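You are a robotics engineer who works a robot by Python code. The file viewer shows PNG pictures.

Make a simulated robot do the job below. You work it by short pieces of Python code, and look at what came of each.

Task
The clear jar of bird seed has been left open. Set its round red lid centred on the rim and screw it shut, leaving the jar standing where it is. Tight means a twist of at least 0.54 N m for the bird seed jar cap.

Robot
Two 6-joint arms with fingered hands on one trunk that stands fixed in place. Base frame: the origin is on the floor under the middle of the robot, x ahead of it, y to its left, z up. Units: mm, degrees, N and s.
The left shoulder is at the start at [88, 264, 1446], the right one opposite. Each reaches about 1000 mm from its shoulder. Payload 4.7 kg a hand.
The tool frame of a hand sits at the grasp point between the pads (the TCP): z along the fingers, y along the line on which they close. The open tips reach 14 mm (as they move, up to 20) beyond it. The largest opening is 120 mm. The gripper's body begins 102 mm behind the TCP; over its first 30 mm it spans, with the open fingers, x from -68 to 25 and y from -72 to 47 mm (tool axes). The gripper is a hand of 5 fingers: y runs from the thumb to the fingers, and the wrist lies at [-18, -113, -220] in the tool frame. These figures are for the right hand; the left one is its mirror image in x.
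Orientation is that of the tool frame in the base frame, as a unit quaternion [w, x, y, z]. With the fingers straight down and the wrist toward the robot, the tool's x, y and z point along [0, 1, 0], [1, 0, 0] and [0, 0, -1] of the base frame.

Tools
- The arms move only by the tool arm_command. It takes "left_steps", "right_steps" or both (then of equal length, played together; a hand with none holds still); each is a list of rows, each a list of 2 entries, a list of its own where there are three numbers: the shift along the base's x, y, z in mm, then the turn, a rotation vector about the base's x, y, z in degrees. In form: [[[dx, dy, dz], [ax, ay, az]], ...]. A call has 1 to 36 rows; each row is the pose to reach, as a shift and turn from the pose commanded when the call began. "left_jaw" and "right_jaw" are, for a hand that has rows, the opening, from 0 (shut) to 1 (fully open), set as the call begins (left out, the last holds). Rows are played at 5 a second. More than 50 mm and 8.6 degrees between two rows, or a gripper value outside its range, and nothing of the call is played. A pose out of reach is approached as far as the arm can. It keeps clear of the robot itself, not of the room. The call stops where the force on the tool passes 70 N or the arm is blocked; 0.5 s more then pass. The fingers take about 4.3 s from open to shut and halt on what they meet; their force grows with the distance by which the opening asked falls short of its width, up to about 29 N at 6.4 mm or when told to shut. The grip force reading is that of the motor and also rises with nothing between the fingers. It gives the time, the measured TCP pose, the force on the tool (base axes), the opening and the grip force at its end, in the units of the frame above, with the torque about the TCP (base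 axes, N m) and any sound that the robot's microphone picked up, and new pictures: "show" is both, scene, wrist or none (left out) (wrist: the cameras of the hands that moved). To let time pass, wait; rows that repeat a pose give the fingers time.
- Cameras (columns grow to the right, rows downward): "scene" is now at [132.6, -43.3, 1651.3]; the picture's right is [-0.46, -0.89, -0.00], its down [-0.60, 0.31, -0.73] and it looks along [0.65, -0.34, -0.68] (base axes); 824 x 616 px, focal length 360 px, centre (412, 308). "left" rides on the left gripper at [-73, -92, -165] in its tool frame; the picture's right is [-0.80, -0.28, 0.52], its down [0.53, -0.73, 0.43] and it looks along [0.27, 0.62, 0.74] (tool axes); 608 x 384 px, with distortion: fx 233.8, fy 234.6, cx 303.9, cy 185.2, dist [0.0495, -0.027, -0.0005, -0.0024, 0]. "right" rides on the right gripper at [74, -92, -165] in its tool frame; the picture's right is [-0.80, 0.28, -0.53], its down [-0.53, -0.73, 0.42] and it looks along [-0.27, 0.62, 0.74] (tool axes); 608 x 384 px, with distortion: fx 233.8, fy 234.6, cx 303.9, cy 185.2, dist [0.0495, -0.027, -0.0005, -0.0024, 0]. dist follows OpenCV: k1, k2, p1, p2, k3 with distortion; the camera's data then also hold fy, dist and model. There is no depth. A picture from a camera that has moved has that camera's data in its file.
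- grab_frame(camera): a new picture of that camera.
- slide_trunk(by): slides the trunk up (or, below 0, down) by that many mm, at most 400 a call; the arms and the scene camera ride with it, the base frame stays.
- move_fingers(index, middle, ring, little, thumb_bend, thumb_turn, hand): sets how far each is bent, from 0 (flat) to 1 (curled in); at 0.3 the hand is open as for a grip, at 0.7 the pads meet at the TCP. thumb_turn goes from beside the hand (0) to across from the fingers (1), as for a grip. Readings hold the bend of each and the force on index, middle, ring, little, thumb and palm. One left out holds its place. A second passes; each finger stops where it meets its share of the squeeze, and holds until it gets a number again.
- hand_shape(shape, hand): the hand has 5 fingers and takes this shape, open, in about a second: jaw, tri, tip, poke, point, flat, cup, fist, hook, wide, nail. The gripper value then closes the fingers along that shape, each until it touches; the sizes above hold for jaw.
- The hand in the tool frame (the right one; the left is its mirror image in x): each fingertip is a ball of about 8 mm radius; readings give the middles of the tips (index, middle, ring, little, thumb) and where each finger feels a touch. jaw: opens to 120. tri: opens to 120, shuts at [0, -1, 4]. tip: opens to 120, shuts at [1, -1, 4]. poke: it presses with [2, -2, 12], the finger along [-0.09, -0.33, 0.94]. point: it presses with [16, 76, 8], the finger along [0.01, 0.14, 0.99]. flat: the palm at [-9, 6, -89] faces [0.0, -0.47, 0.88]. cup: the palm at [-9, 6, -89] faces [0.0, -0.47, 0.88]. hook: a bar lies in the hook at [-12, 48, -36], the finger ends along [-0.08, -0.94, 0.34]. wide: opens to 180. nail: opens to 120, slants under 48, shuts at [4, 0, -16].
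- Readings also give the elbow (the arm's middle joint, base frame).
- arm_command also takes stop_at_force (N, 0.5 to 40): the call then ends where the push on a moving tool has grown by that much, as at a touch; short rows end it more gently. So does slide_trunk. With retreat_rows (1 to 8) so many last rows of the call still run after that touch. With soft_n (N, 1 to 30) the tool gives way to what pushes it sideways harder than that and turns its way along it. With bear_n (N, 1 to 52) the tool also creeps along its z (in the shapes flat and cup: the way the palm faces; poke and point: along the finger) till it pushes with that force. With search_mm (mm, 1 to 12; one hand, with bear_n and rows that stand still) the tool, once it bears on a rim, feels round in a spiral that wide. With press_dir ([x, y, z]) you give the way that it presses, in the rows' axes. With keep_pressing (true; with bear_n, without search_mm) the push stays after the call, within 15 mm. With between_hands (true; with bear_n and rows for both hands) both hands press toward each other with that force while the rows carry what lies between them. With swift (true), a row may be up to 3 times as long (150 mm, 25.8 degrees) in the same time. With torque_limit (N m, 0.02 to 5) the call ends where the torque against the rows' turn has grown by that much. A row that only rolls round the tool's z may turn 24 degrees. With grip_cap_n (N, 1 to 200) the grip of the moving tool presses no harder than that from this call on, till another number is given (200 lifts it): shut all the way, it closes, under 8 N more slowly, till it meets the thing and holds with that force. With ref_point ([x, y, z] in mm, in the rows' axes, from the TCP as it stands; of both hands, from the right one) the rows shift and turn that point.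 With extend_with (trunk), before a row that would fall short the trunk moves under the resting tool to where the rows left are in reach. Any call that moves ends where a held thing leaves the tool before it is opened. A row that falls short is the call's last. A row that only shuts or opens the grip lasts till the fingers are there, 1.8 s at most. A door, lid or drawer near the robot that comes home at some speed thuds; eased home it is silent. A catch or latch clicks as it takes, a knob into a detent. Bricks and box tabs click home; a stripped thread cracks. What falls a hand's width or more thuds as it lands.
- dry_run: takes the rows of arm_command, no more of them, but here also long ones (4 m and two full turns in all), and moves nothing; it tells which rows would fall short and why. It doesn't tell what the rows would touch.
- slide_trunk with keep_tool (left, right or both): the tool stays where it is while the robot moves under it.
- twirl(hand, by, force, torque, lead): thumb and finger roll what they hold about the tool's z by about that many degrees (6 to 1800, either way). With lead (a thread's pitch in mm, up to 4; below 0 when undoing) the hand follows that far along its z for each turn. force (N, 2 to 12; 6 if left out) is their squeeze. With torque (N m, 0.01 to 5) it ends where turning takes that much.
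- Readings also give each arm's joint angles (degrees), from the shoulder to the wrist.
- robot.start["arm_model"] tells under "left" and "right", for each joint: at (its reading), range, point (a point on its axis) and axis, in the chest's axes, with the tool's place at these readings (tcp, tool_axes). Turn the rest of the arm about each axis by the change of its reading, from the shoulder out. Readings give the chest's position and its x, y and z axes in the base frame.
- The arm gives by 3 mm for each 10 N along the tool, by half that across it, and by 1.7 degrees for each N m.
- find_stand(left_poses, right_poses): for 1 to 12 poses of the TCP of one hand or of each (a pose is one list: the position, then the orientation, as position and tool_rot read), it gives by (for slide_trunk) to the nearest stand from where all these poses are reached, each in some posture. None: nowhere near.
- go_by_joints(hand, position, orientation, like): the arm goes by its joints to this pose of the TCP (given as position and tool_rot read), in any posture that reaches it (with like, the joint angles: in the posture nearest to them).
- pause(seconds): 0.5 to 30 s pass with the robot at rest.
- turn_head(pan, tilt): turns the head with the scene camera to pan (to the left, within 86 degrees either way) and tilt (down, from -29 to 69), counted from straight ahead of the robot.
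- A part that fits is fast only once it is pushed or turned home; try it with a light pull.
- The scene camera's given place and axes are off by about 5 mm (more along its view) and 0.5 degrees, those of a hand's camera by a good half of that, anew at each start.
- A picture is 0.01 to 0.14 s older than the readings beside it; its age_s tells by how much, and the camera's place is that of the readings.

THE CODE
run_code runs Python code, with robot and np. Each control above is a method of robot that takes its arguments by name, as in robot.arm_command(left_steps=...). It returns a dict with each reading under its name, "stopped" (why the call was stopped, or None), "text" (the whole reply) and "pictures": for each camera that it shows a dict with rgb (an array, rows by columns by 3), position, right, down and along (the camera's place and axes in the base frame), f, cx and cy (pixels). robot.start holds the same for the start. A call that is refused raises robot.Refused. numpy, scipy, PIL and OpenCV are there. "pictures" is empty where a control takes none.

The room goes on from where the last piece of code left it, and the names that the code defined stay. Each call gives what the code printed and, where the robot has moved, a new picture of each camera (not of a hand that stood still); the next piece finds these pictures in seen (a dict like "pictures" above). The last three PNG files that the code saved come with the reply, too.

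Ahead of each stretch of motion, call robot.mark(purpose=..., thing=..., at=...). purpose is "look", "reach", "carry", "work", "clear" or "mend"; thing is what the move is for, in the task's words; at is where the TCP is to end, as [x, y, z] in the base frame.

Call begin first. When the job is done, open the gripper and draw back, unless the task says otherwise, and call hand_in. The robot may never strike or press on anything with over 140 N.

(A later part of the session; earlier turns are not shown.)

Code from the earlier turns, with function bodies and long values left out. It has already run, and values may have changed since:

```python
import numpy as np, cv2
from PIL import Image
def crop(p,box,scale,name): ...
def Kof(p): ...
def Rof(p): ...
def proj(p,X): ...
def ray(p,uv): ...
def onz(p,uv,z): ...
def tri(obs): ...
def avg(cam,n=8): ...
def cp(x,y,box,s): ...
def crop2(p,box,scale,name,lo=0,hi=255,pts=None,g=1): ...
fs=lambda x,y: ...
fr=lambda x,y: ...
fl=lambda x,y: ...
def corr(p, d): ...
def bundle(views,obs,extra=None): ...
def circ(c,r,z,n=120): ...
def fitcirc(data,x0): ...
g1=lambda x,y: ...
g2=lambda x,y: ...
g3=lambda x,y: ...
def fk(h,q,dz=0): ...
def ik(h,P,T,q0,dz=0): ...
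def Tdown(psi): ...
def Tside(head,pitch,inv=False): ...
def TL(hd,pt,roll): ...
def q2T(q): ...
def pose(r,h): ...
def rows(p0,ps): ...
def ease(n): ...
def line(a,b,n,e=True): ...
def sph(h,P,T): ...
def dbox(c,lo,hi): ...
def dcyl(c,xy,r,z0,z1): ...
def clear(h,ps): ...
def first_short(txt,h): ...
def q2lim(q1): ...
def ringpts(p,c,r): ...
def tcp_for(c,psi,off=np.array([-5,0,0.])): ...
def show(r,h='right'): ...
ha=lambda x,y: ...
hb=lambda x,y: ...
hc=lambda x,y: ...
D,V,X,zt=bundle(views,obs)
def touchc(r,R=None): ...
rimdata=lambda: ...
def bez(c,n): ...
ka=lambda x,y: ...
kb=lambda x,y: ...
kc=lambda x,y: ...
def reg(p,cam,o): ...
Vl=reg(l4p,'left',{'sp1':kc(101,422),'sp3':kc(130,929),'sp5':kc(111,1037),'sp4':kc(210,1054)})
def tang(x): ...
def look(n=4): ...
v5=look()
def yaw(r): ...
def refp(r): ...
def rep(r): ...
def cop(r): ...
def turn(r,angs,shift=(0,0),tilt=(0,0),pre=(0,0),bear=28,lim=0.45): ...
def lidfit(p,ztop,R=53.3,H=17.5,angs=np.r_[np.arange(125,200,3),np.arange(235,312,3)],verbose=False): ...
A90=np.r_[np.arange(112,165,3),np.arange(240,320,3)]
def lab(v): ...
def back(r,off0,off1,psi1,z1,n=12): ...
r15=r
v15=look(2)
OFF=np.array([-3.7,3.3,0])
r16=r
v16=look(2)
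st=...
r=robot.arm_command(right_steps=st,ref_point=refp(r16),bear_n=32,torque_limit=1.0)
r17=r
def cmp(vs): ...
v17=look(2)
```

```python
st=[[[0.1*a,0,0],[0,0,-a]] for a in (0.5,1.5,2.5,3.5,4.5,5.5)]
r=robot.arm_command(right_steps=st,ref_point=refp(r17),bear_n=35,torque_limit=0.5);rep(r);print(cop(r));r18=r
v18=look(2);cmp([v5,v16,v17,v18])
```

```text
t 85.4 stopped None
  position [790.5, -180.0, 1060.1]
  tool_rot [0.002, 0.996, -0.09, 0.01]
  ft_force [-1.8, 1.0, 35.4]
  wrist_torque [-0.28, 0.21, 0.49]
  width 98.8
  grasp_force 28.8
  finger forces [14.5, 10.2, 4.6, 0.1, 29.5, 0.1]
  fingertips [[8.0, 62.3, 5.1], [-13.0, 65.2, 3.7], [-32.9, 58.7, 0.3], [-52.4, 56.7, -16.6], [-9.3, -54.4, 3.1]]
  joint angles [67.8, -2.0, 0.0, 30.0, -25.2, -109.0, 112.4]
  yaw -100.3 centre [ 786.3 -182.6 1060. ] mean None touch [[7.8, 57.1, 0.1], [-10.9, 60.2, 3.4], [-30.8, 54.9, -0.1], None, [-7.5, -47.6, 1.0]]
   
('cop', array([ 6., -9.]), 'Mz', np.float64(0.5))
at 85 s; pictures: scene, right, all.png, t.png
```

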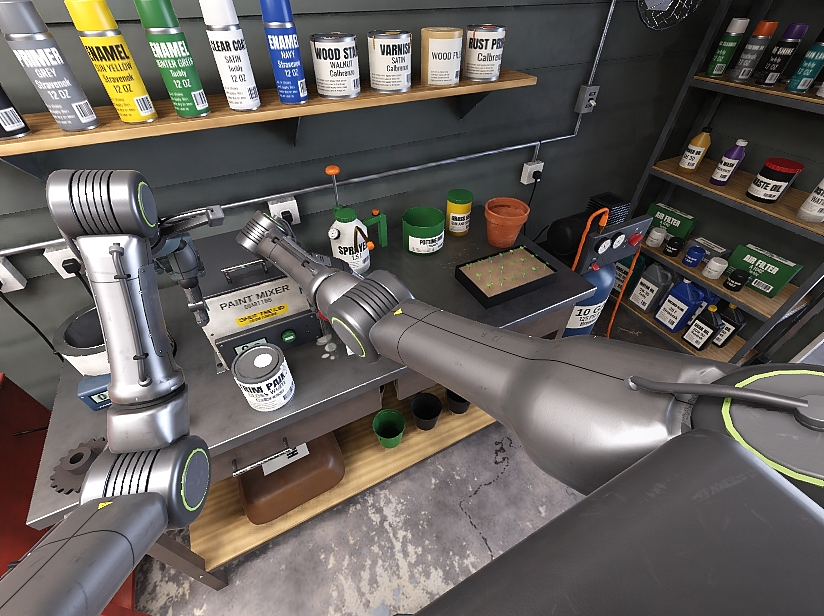

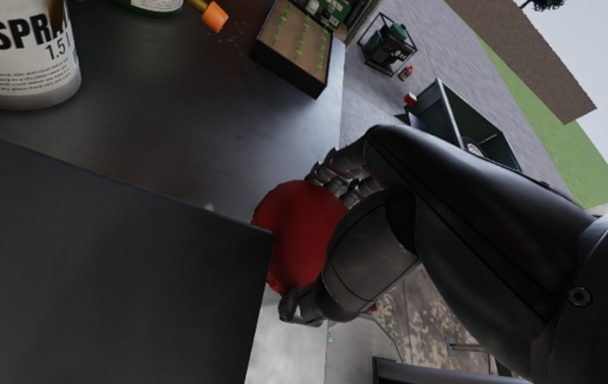

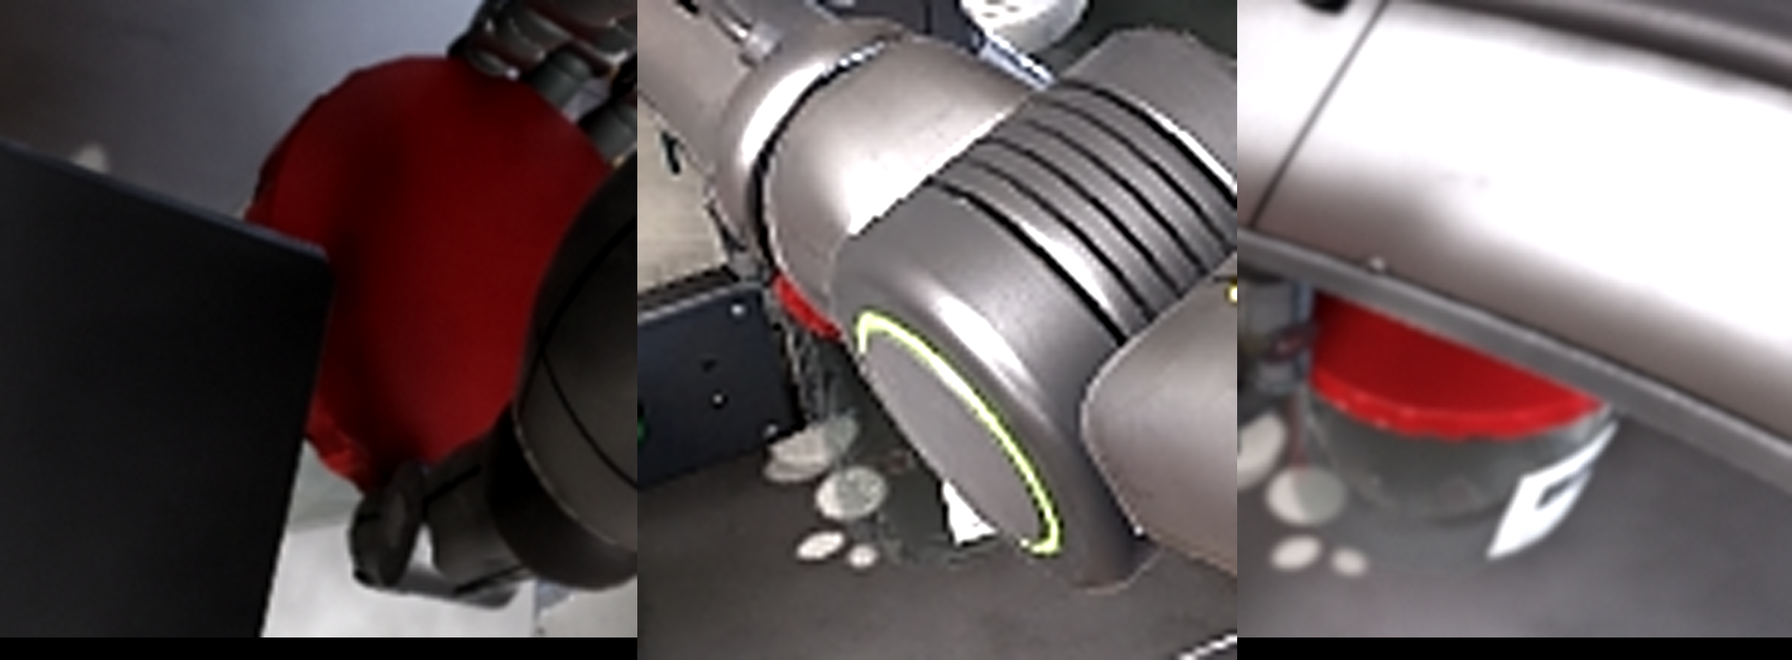

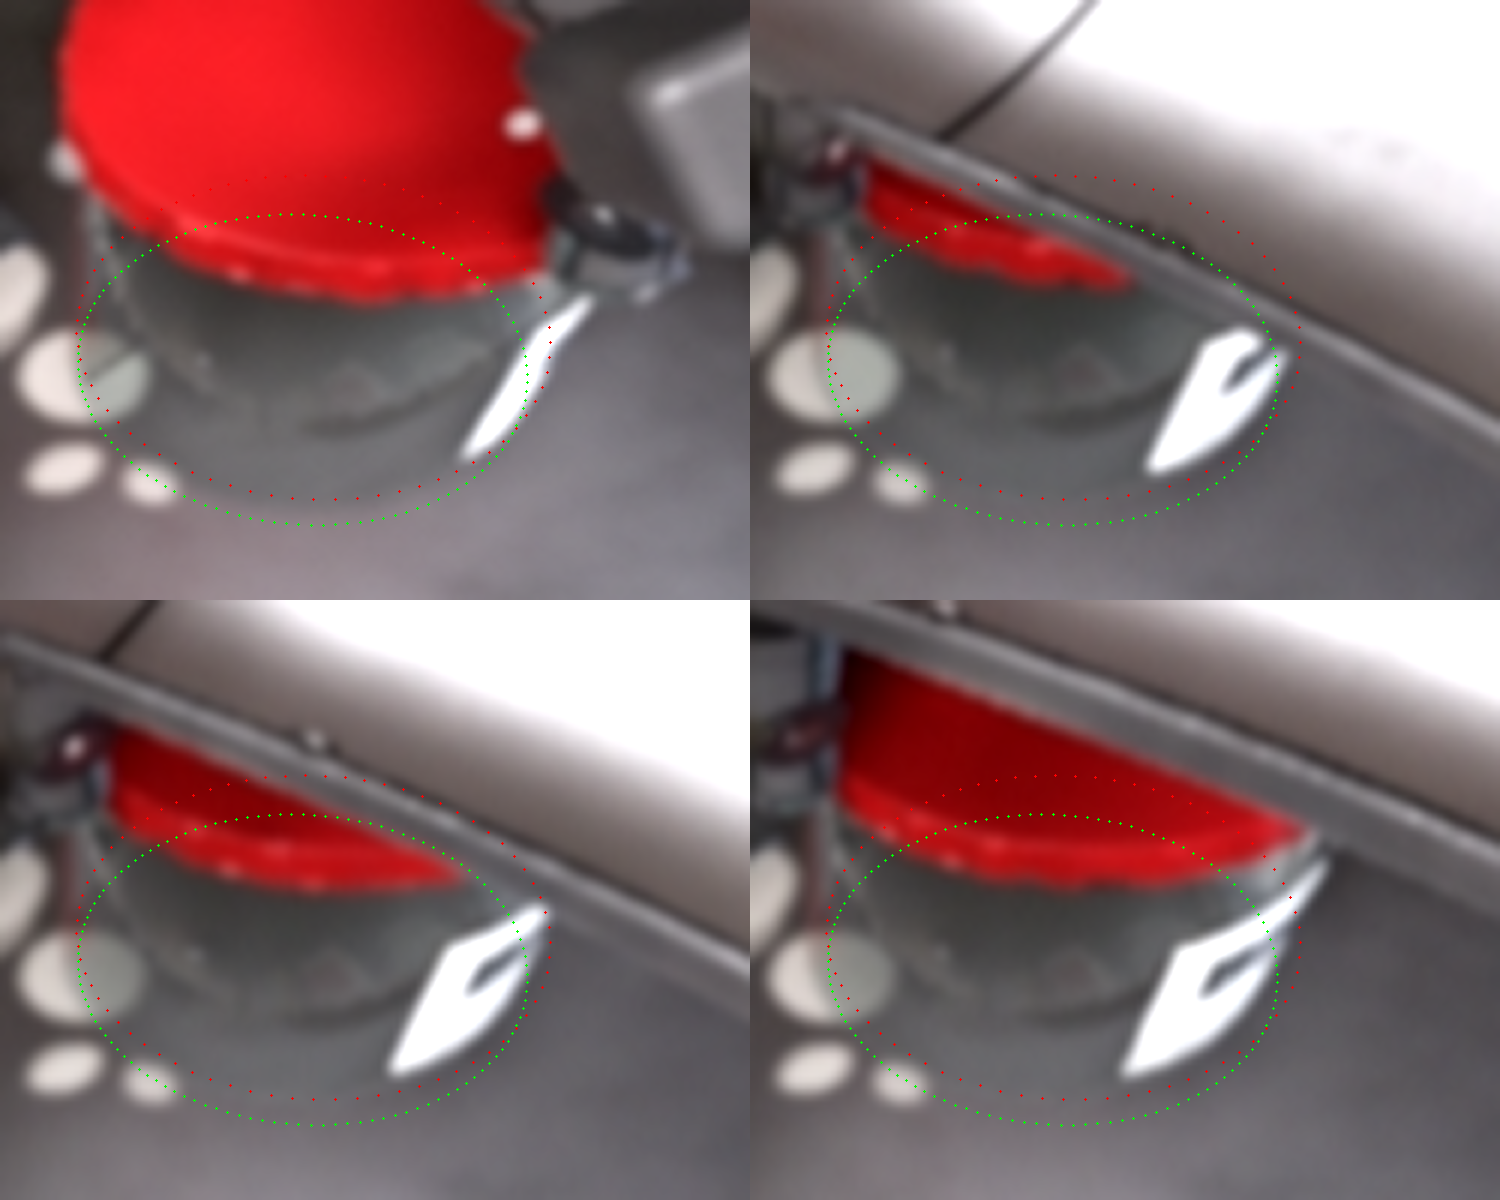

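```python
robot.mark(purpose='mend',thing='jar of bird seed',at=[782,-180,1063])
an=[1.5,3,4.5,5.5,7,11,16,20,22.5]
st=[[[-min(a,5)*0.5-a*0.17,-a*0.04,0],[0,0,a]] for a in an]
r=robot.arm_command(right_steps=st,ref_point=refp(r18),bear_n=2);rep(r);print(cop(r));r19=r
robot.mark(purpose='work',thing='red lid',at=[785,-180,1059])
r=robot.arm_command(right_steps=[[[0,0,0],[0,0,0]]]*7,bear_n=44);rep(r);print(cop(r));r20=r
v20=look(2);cmp([v5,v17,v18,v20])
```

```text
t 87.7 stopped None
  position [778.6, -180.9, 1062.2]
  tool_rot [-0.003, 0.995, 0.095, 0.001]
  ft_force [0.3, -0.9, 3.4]
  wrist_torque [-0.1, -0.06, -0.04]
  width 98.9
  grasp_force 28.8
  finger forces [15.2, 10.3, 3.1, 0.0, 27.9, 0.1]
  fingertips [[8.0, 62.3, 5.1], [-12.7, 64.5, 4.3], [-32.3, 58.3, -0.2], [-52.4, 56.7, -16.6], [-4.1, -54.7, 3.5]]
  joint angles [54.9, -4.2, 0.0, 58.0, -34.7, -110.0, 84.5]
  yaw -79.1 centre [ 775.6 -184.8 1062.2] mean None touch [[8.2, 57.1, 2.0], [-11.8, 59.3, 4.2], [-31.2, 52.4, 1.9], None, [-2.6, -48.8, 2.4]]
   
('cop', array([ 4., 11.]), 'Mz', np.float64(-0.04))
t 89.3 stopped None
  position [780.6, -179.3, 1059.6]
  tool_rot [0.001, 0.995, 0.095, 0.01]
  ft_force [-5.6, -1.8, 42.5]
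  wrist_torque [-0.26, 0.2, -0.01]
  width 97.3
  grasp_force 29.0
  finger forces [15.1, 10.8, 4.1, 0.0, 28.1, 0.1]
  fingertips [[6.9, 62.6, 5.0], [-14.1, 65.4, 2.9], [-32.3, 58.3, -0.2], [-52.4, 56.7, -16.6], [-5.6, -54.4, 2.6]]
  joint angles [55.3, -4.2, 0.0, 55.7, -34.5, -107.9, 85.9]
  yaw -79.1 centre [ 777.6 -183.2 1059.5] mean [-2.69, -1.19, 27.69] touch [[7.5, 57.1, 0.3], [-13.2, 58.8, 3.2], [-31.4, 53.0, -0.5], None, [-4.0, -48.1, 1.8]]
   
('cop', array([19.,  4.]), 'Mz', np.float64(0.01))
at 89 s; pictures: scene, right, all.png, t.png
```

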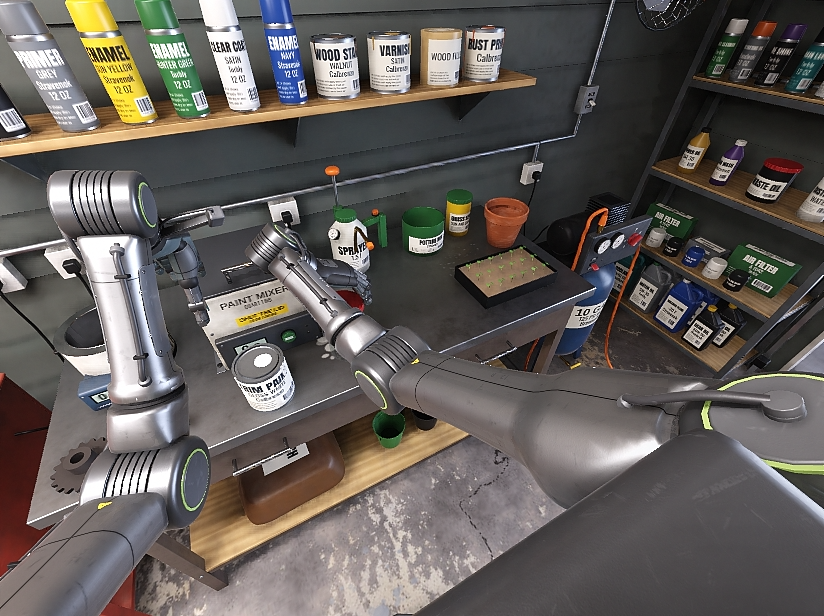

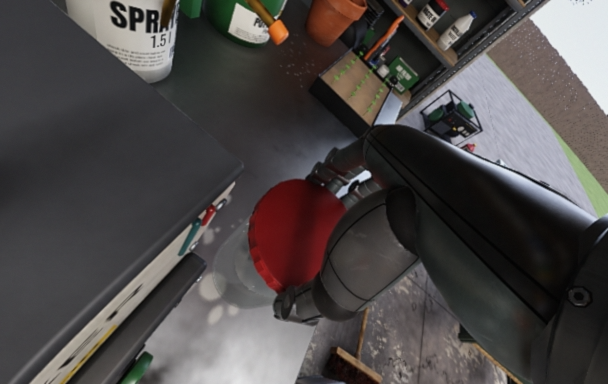

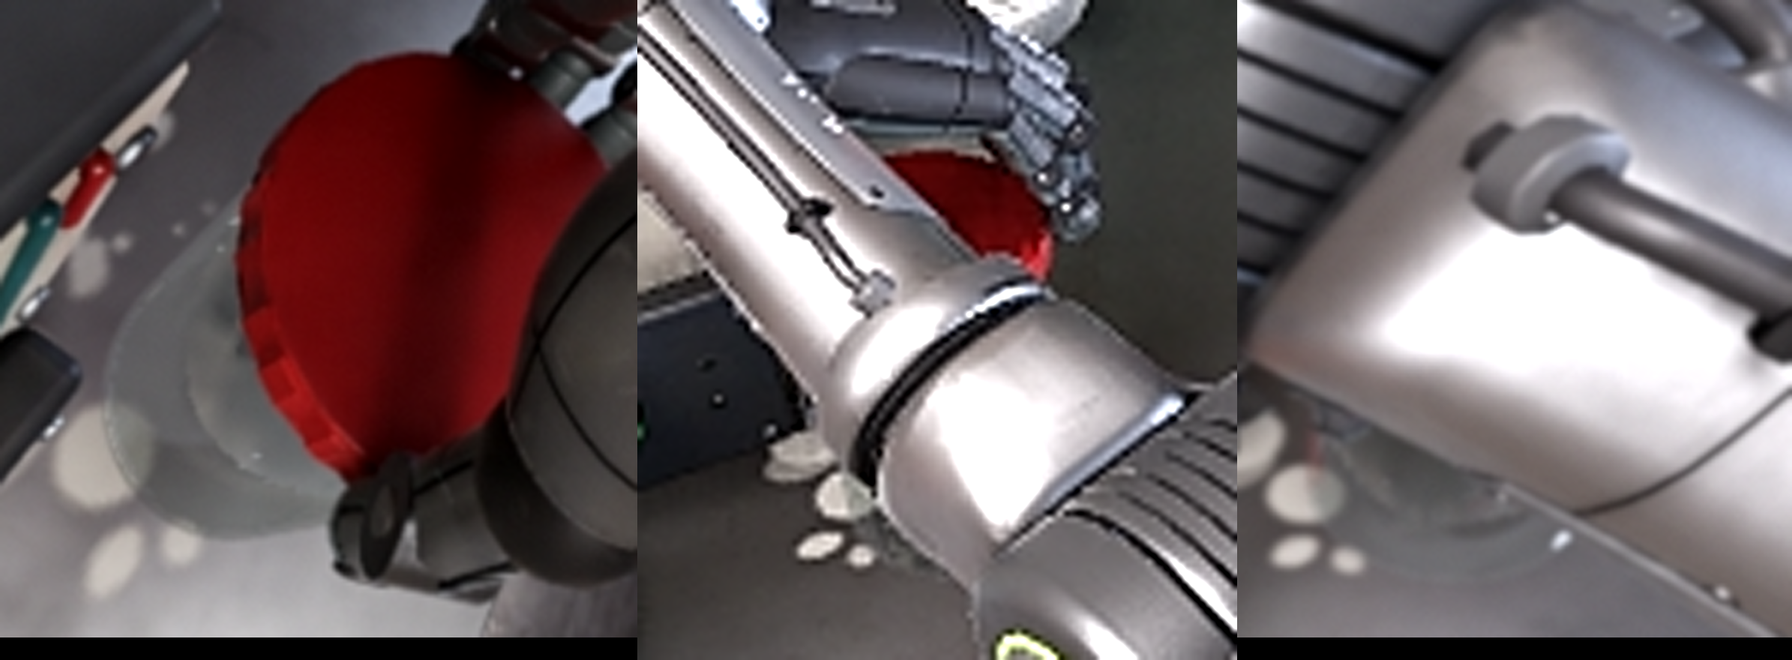

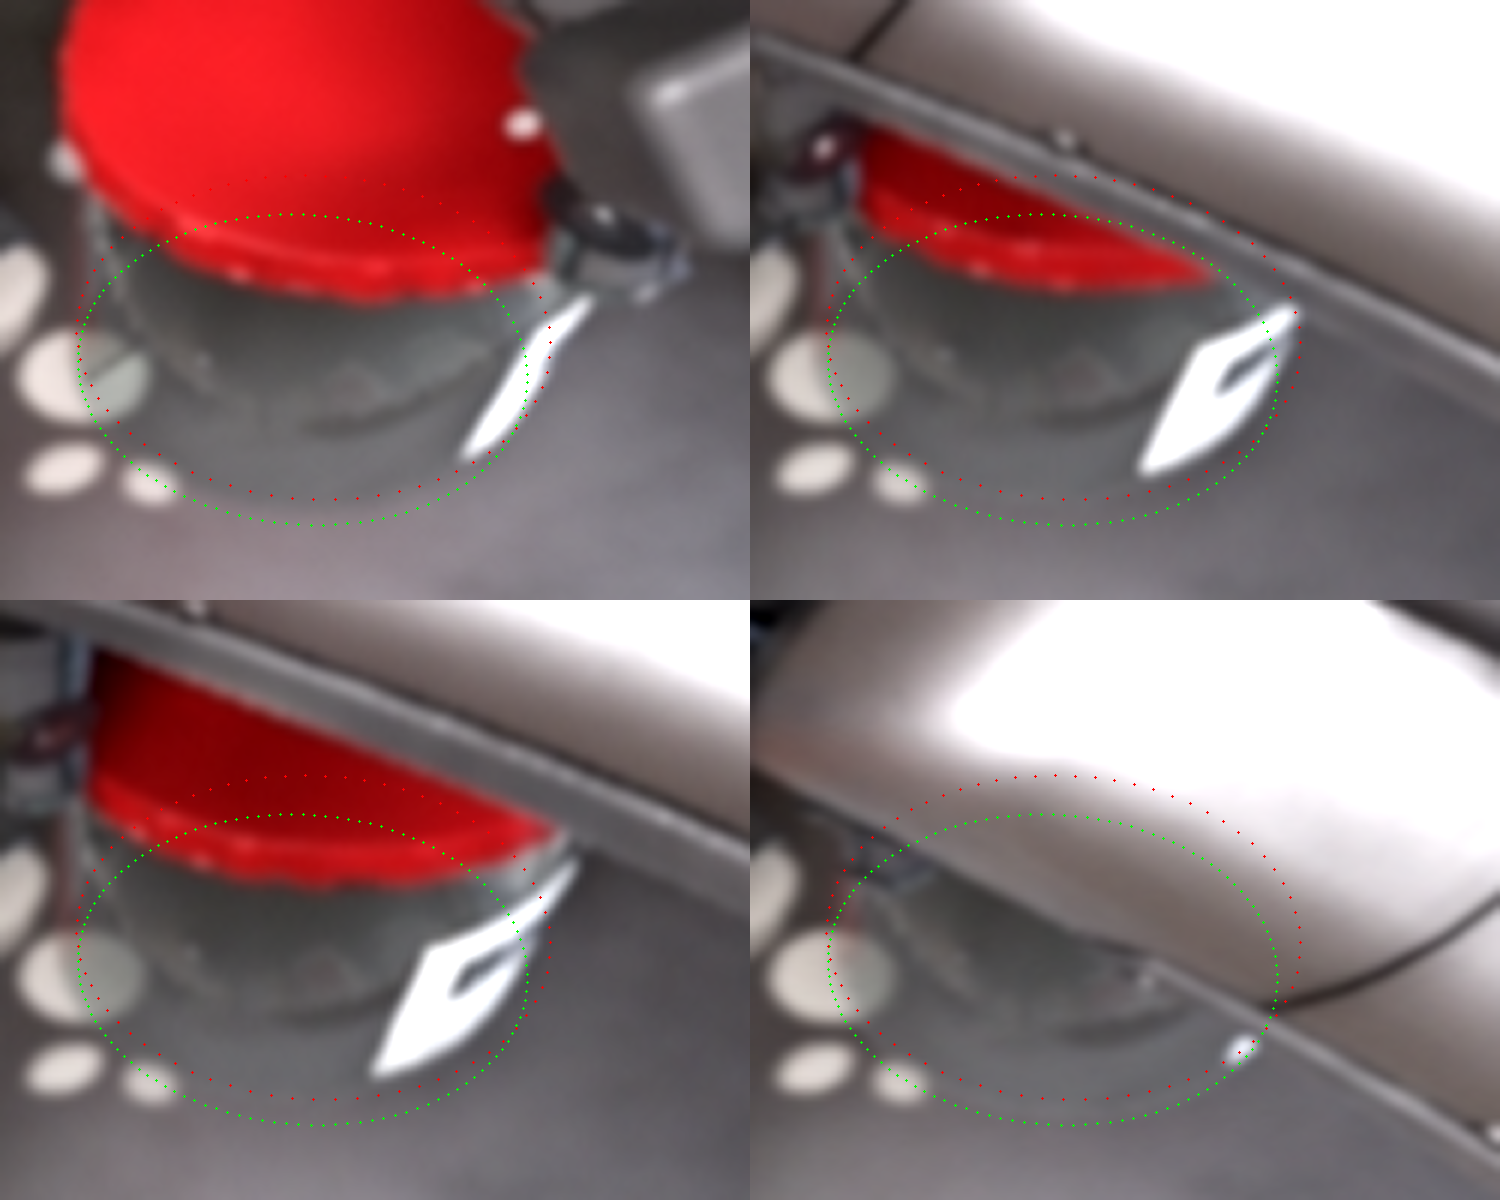

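```python
st=[[[0,0,0],[0,0,-float(a)]] for a in (0.5,1.5,3,4.5,6,7.5,9,10.5,12,13)]
r=robot.arm_command(right_steps=st,ref_point=refp(r20),bear_n=50,torque_limit=1.0);rep(r);print(cop(r));r21=r
v21=look(2);cmp([v5,v18,v20,v21])
```

```text
t 92.5 stopped None
  position [784.7, -180.4, 1052.1]
  tool_rot [0.005, 1.0, -0.002, 0.01]
  ft_force [-1.5, -1.8, 47.3]
  wrist_torque [-0.34, 0.39, 0.72]
  width 95.9
  grasp_force 28.9
  finger forces [19.0, 10.1, 4.5, 0.0, 29.3, 0.0]
  fingertips [[9.7, 61.9, 4.8], [-12.2, 64.7, 2.9], [-31.9, 60.9, 0.3], [-52.4, 56.7, -16.6], [-12.1, -54.3, 2.1]]
  joint angles [60.5, -3.4, 0.0, 43.5, -31.3, -109.1, 99.9]
  yaw -90.2 centre [ 781.  -183.7 1052.1] mean None touch [[8.8, 56.5, -8.4], [-10.7, 60.0, 3.3], [-31.1, 55.8, -0.3], None, [-10.9, -47.9, 0.4]]
   
('cop', array([1., 2.]), 'Mz', np.float64(0.72))
at 92 s; pictures: scene, right, all.png, t.png
```

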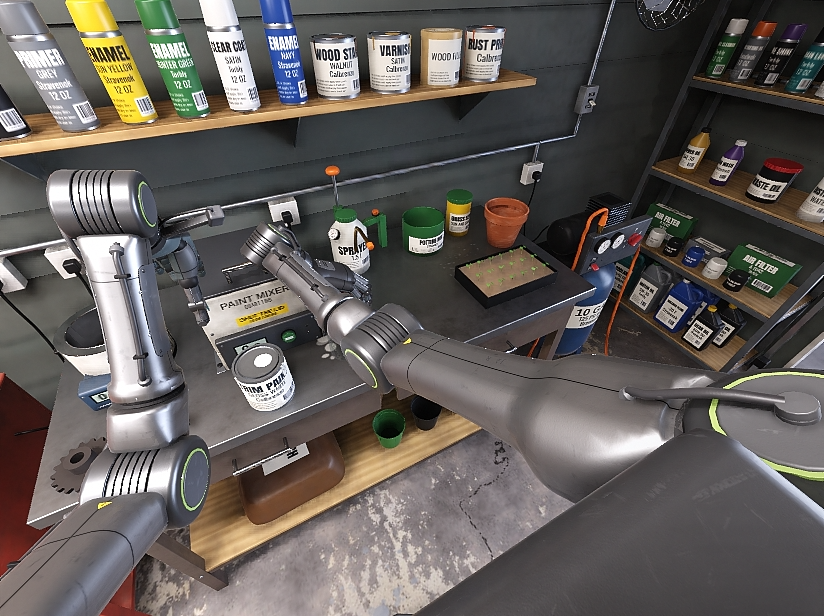

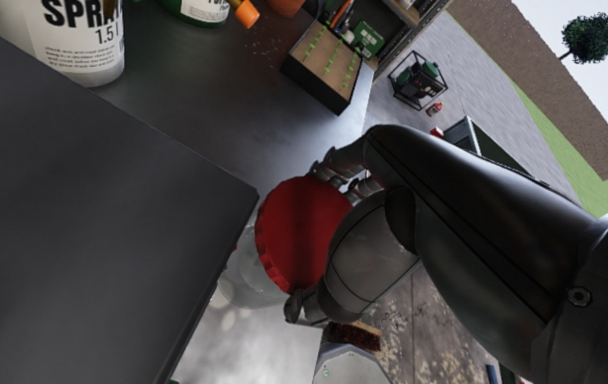

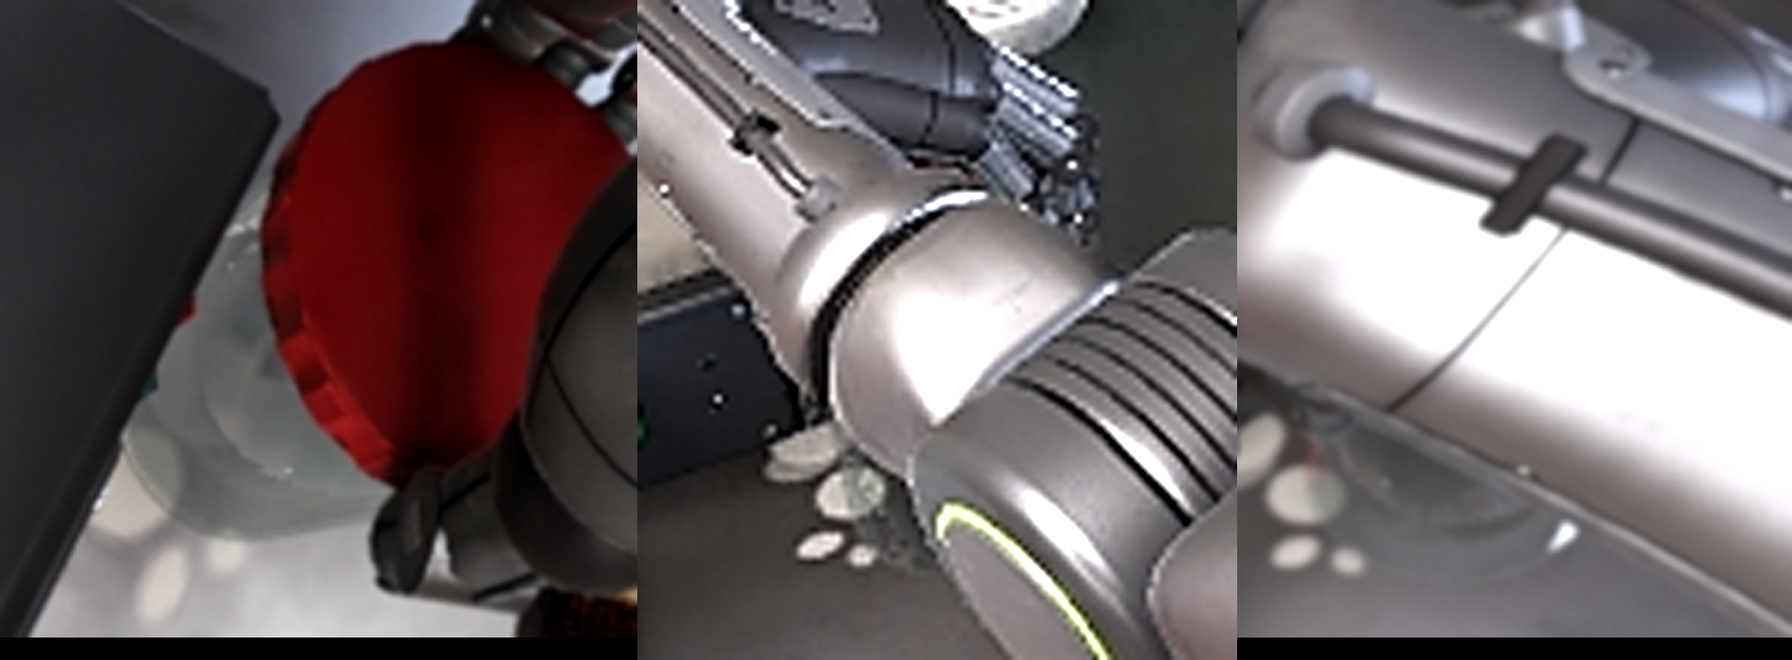

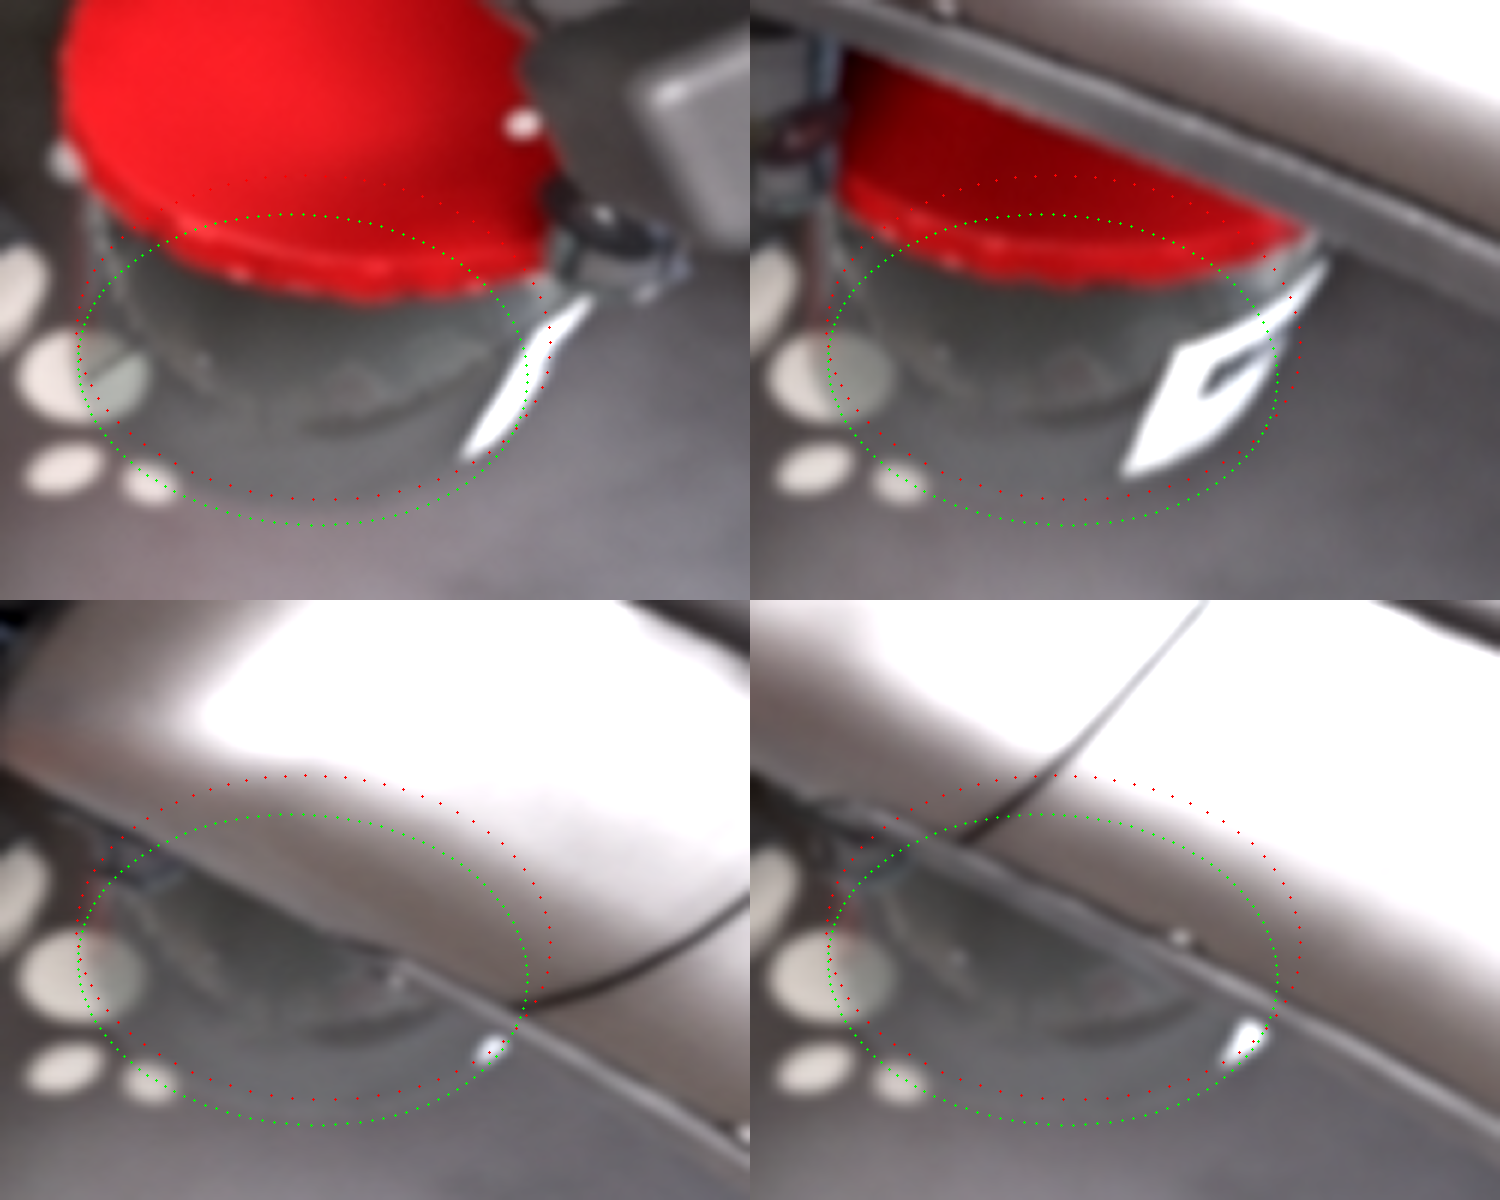

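```python
print(touchc(r21),[robot.grab_frame(camera='scene').get('right_wrist_torque') for i in range(2)])
robot.mark(purpose='clear',thing='red lid',at=[600,-340,1230])
an=[1.5,3,4,4.8,5.2,5.3,5.3]
r=robot.arm_command(right_steps=[[[-0.25*a,0.15*a,0],[0,0,a]] for a in an],ref_point=refp(r21),bear_n=1);rep(r)
assert r['right_ft_force'][2]<6
r=robot.arm_command(right_steps=[[[0,0,1.5],[0,0,0]]]*2+[[[-1,-1,2],[0,0,0]]]*2,right_jaw=1);rep(r);r22=r
v22=look(2);print(lidfit(v22[0],-8,angs=A90))
```

```text
(array([-10.27,   6.04,  53.95]), array([-0.01,  0.01, -0.01,  0.  ])) [None, None]
t 94.3 stopped None
  position [778.6, -180.5, 1053.4]
  tool_rot [-0.002, 1.0, 0.027, 0.002]
  ft_force [1.2, 0.1, 0.8]
  wrist_torque [-0.03, 0.01, -0.02]
  width 97.6
  grasp_force 29.2
  finger forces [16.6, 9.2, 2.9, 0.0, 27.3, 0.0]
  fingertips [[9.0, 62.7, 4.5], [-13.5, 64.2, 4.0], [-32.9, 58.5, 1.4], [-52.4, 56.7, -16.6], [-6.2, -55.2, 3.5]]
  joint angles [57.3, -3.9, 0.0, 51.8, -33.0, -111.5, 93.5]
  yaw -86.9 centre [ 775.1 -184.  1053.4] mean None touch [[9.4, 56.1, -6.2], [-12.3, 58.9, 3.4], [-31.3, 52.5, 0.8], None, [-4.3, -49.0, 0.7]]
   
t 95.8 stopped None
  position [777.7, -181.2, 1055.0]
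  tool_rot [-0.004, 1.0, 0.027, 0.001]
  ft_force [-0.7, 1.3, 0.1]
  wrist_torque [0.0, 0.01, 0.0]
  width 116.1
  grasp_force 0.1
  finger forces [0.0, 0.1, 0.0, 0.0, 0.0, 0.0]
  fingertips [[7.3, 67.8, 4.4], [-13.3, 69.4, 5.2], [-32.9, 69.4, 0.9], [-50.5, 62.7, -20.0], [-0.5, -69.8, 2.6]]
  joint angles [57.0, -3.9, 0.0, 52.6, -33.1, -111.9, 93.2]
  yaw -86.9 centre [ 774.2 -184.7 1055. ] mean None touch None
   
(array([-6.36,  3.22]), np.float64(0.38))
at 96 s; pictures: scene, right, left, all.png
```

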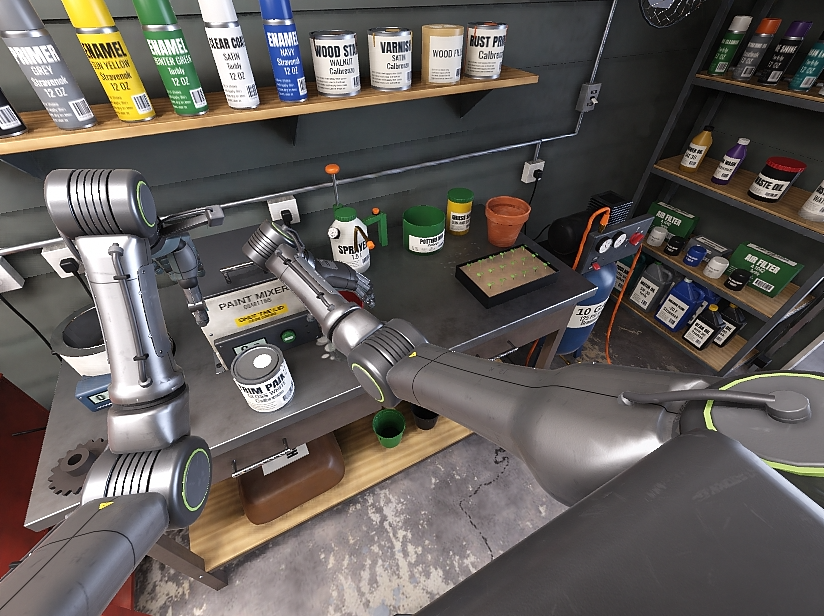

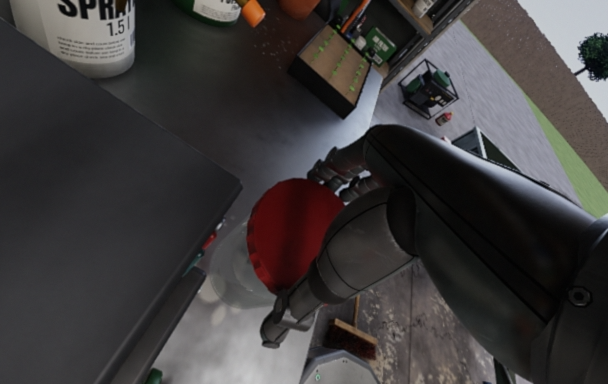

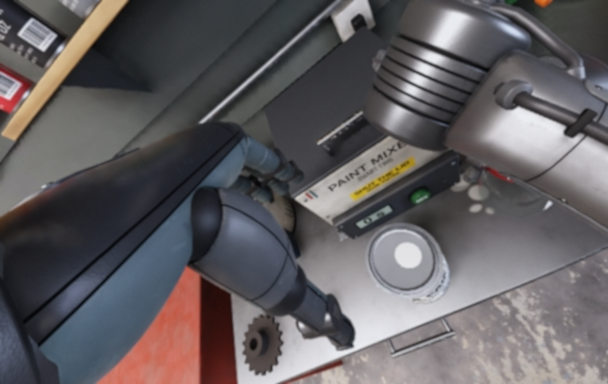

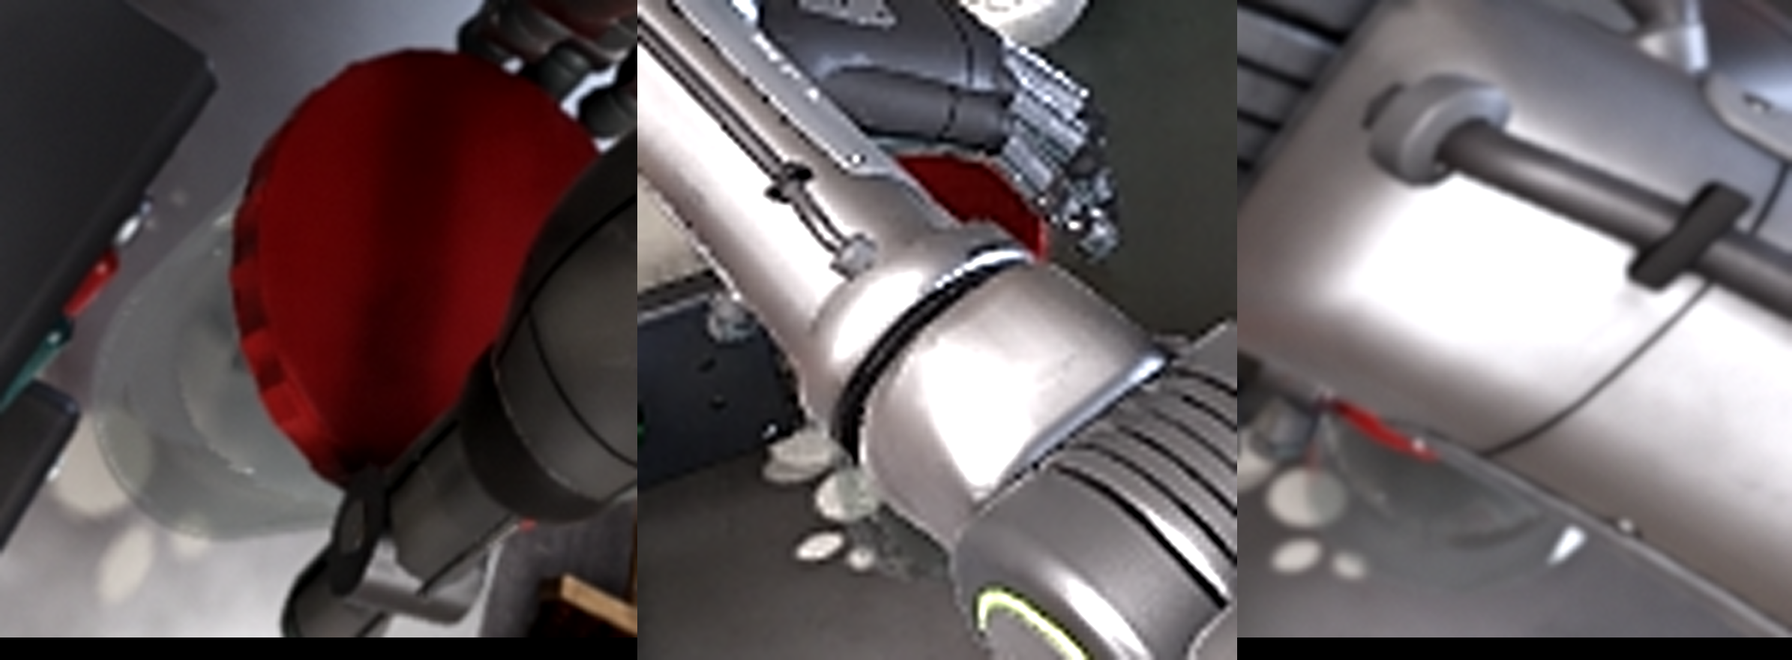

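```python
P,T=pose(r22,'right');y0=yaw(r22)
ps=[(P+[0,-1,10],Tdown(y0+2)),(P+[0,-1,25],Tdown(y0+7)),(P+[-1,-2,42],Tdown(y0+14))]
B=bez([ps[-1][0],P+[-5,-10,85],[720,-300,1150],[620,-400,1190]],11)
for i,b in enumerate(B): ps.append((b,Tdown(min(0,y0+14+7.4*(i+1)))))
print(clear('right',ps[2:]));t=robot.dry_run(right_steps=rows((P,T),ps))['text'];print(t)
assert t.startswith('every row')
robot.mark(purpose='clear',thing='red lid',at=[620,-400,1190])
r=robot.arm_command(right_steps=rows((P,T),ps));rep(r)
vf=look(4)
Vsf=corr(vf[1],D['scene']);Vrf=corr(vf[0],D['right']);Vlf=corr(vf[2],D['left'])
u=proj(Vrf,[775,-186,990])[0].astype(int);print(u)
crop2(Vrf,(max(u[0]-80,0),max(u[1]-90,0),u[0]+80,u[1]+90),5,'e.png',10,200)
```

```text
{'bench': 181, 'mixer': 60, 'handle': 80, 'panel': 87, 'button': 105, 'can': 109, 'jar': 25, 'nozzle': 98}
every row is in reach
right fingertips at the last pose, as now bent (base frame): [[687.0, -392.0, 1186.0], [689.0, -413.0, 1185.0], [689.0, -433.0, 1189.0], [683.0, -450.0, 1210.0], [549.0, -402.0, 1188.0]]
t 99.1 stopped None
  position [620.3, -400.6, 1190.6]
  tool_rot [-0.002, 0.706, 0.708, 0.0]
  ft_force [-0.3, -0.2, -0.2]
  wrist_torque [0.0, -0.01, -0.02]
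  width 113.0
  grasp_force 0.2
  finger forces [0.0, 0.0, 0.0, 0.0, 0.0, 0.1]
  fingertips [[7.4, 67.9, 3.6], [-13.3, 69.4, 5.2], [-32.9, 69.4, 0.9], [-50.5, 62.7, -20.0], [0.6, -68.3, 2.8]]
  joint angles [29.0, 44.7, 0.0, 118.9, 42.1, -102.6, 27.4]
  yaw 0.2 centre [ 623.6 -404.3 1190.6] mean None touch None
   
[159 125]
at 104 s; pictures: scene, right, all.png, e.png
```

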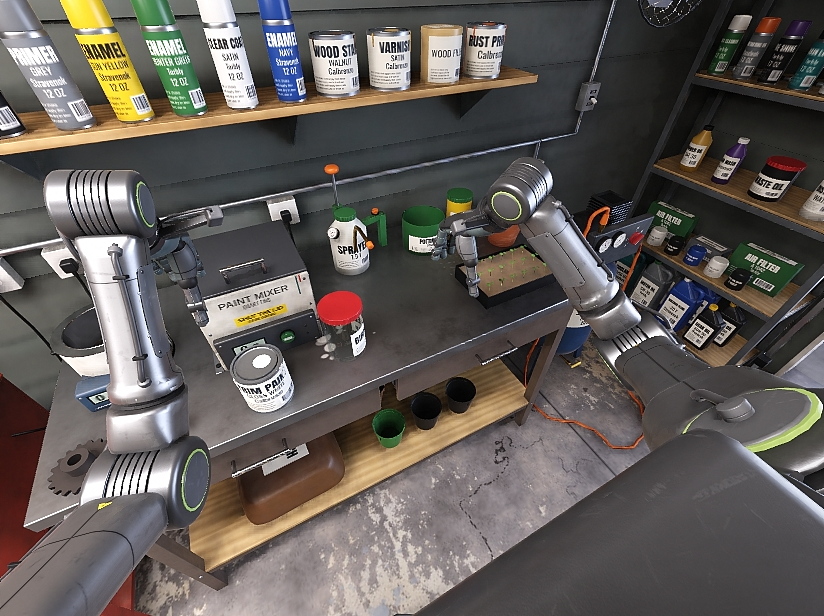

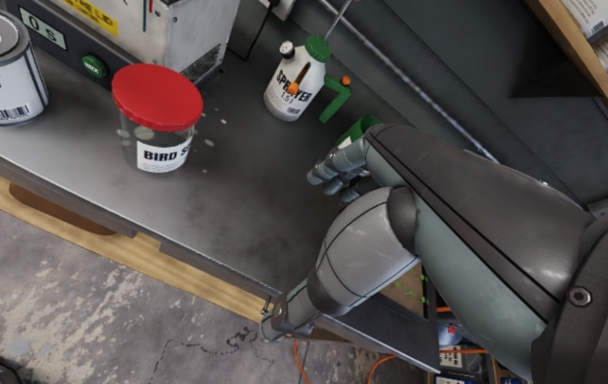

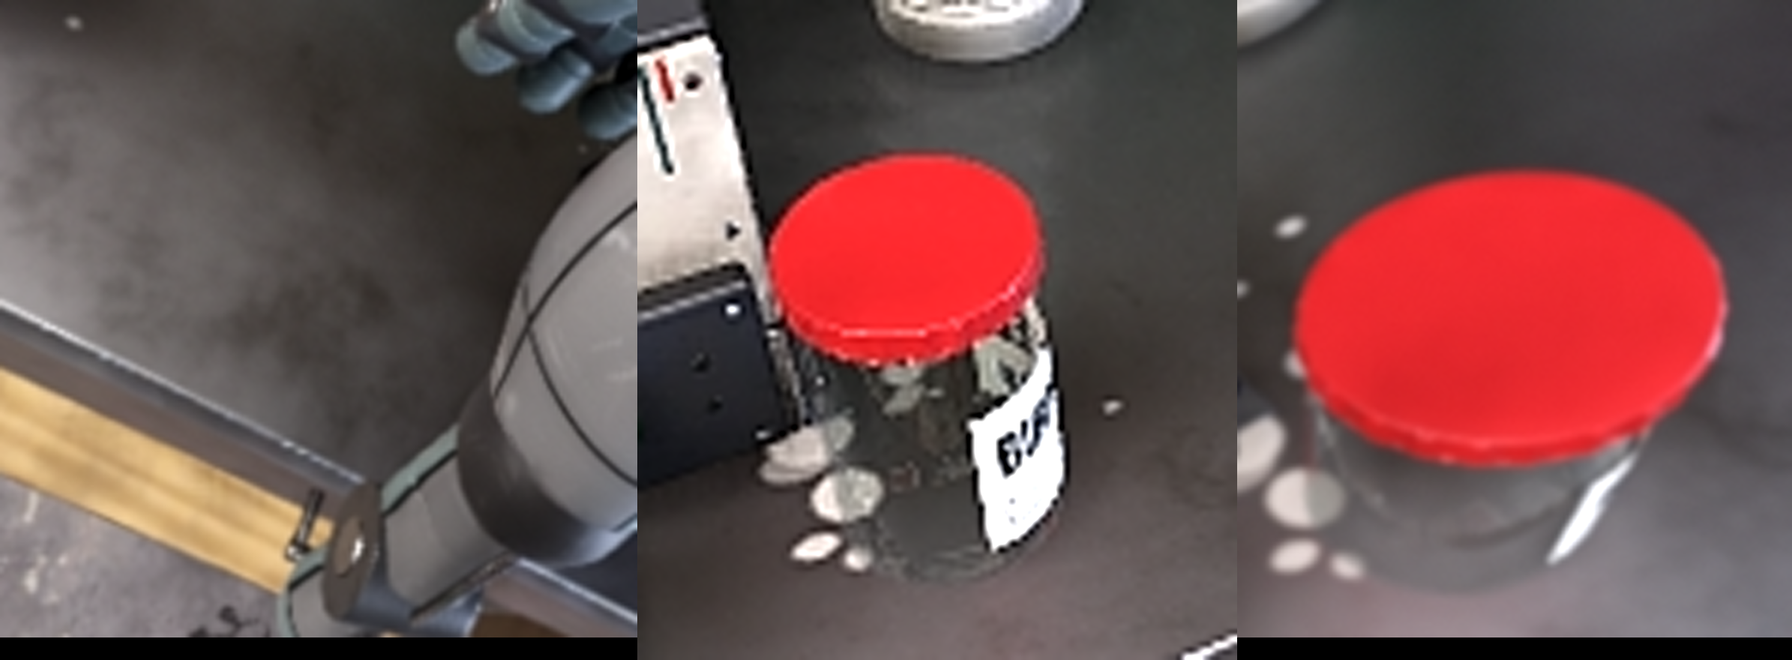

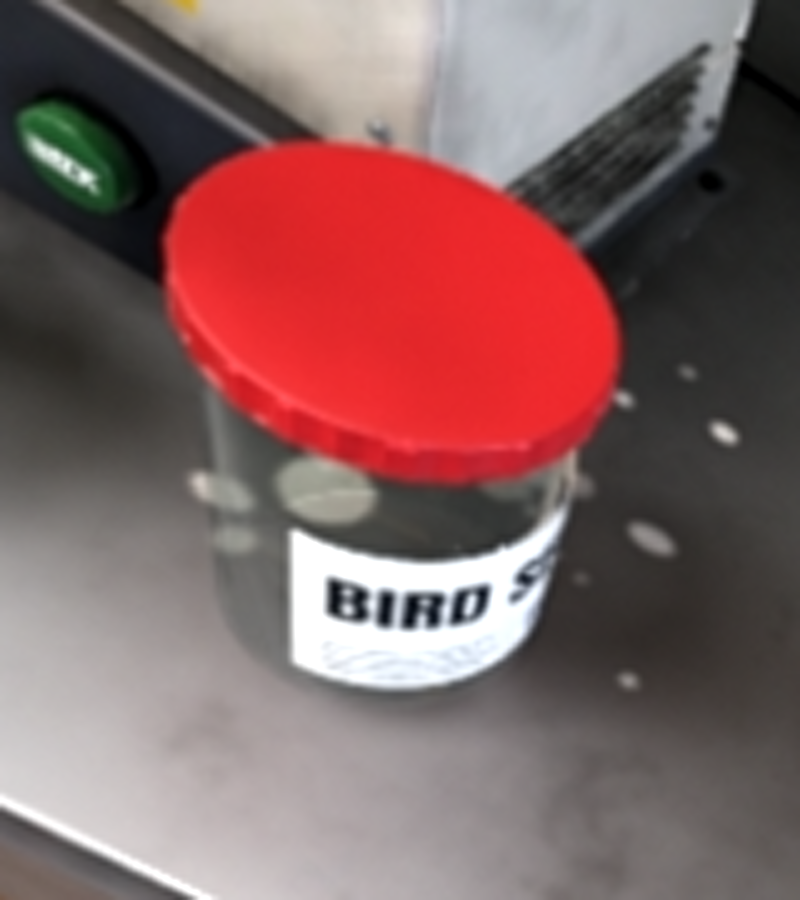

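Request:
hand_in()

```text
Handed in.
```

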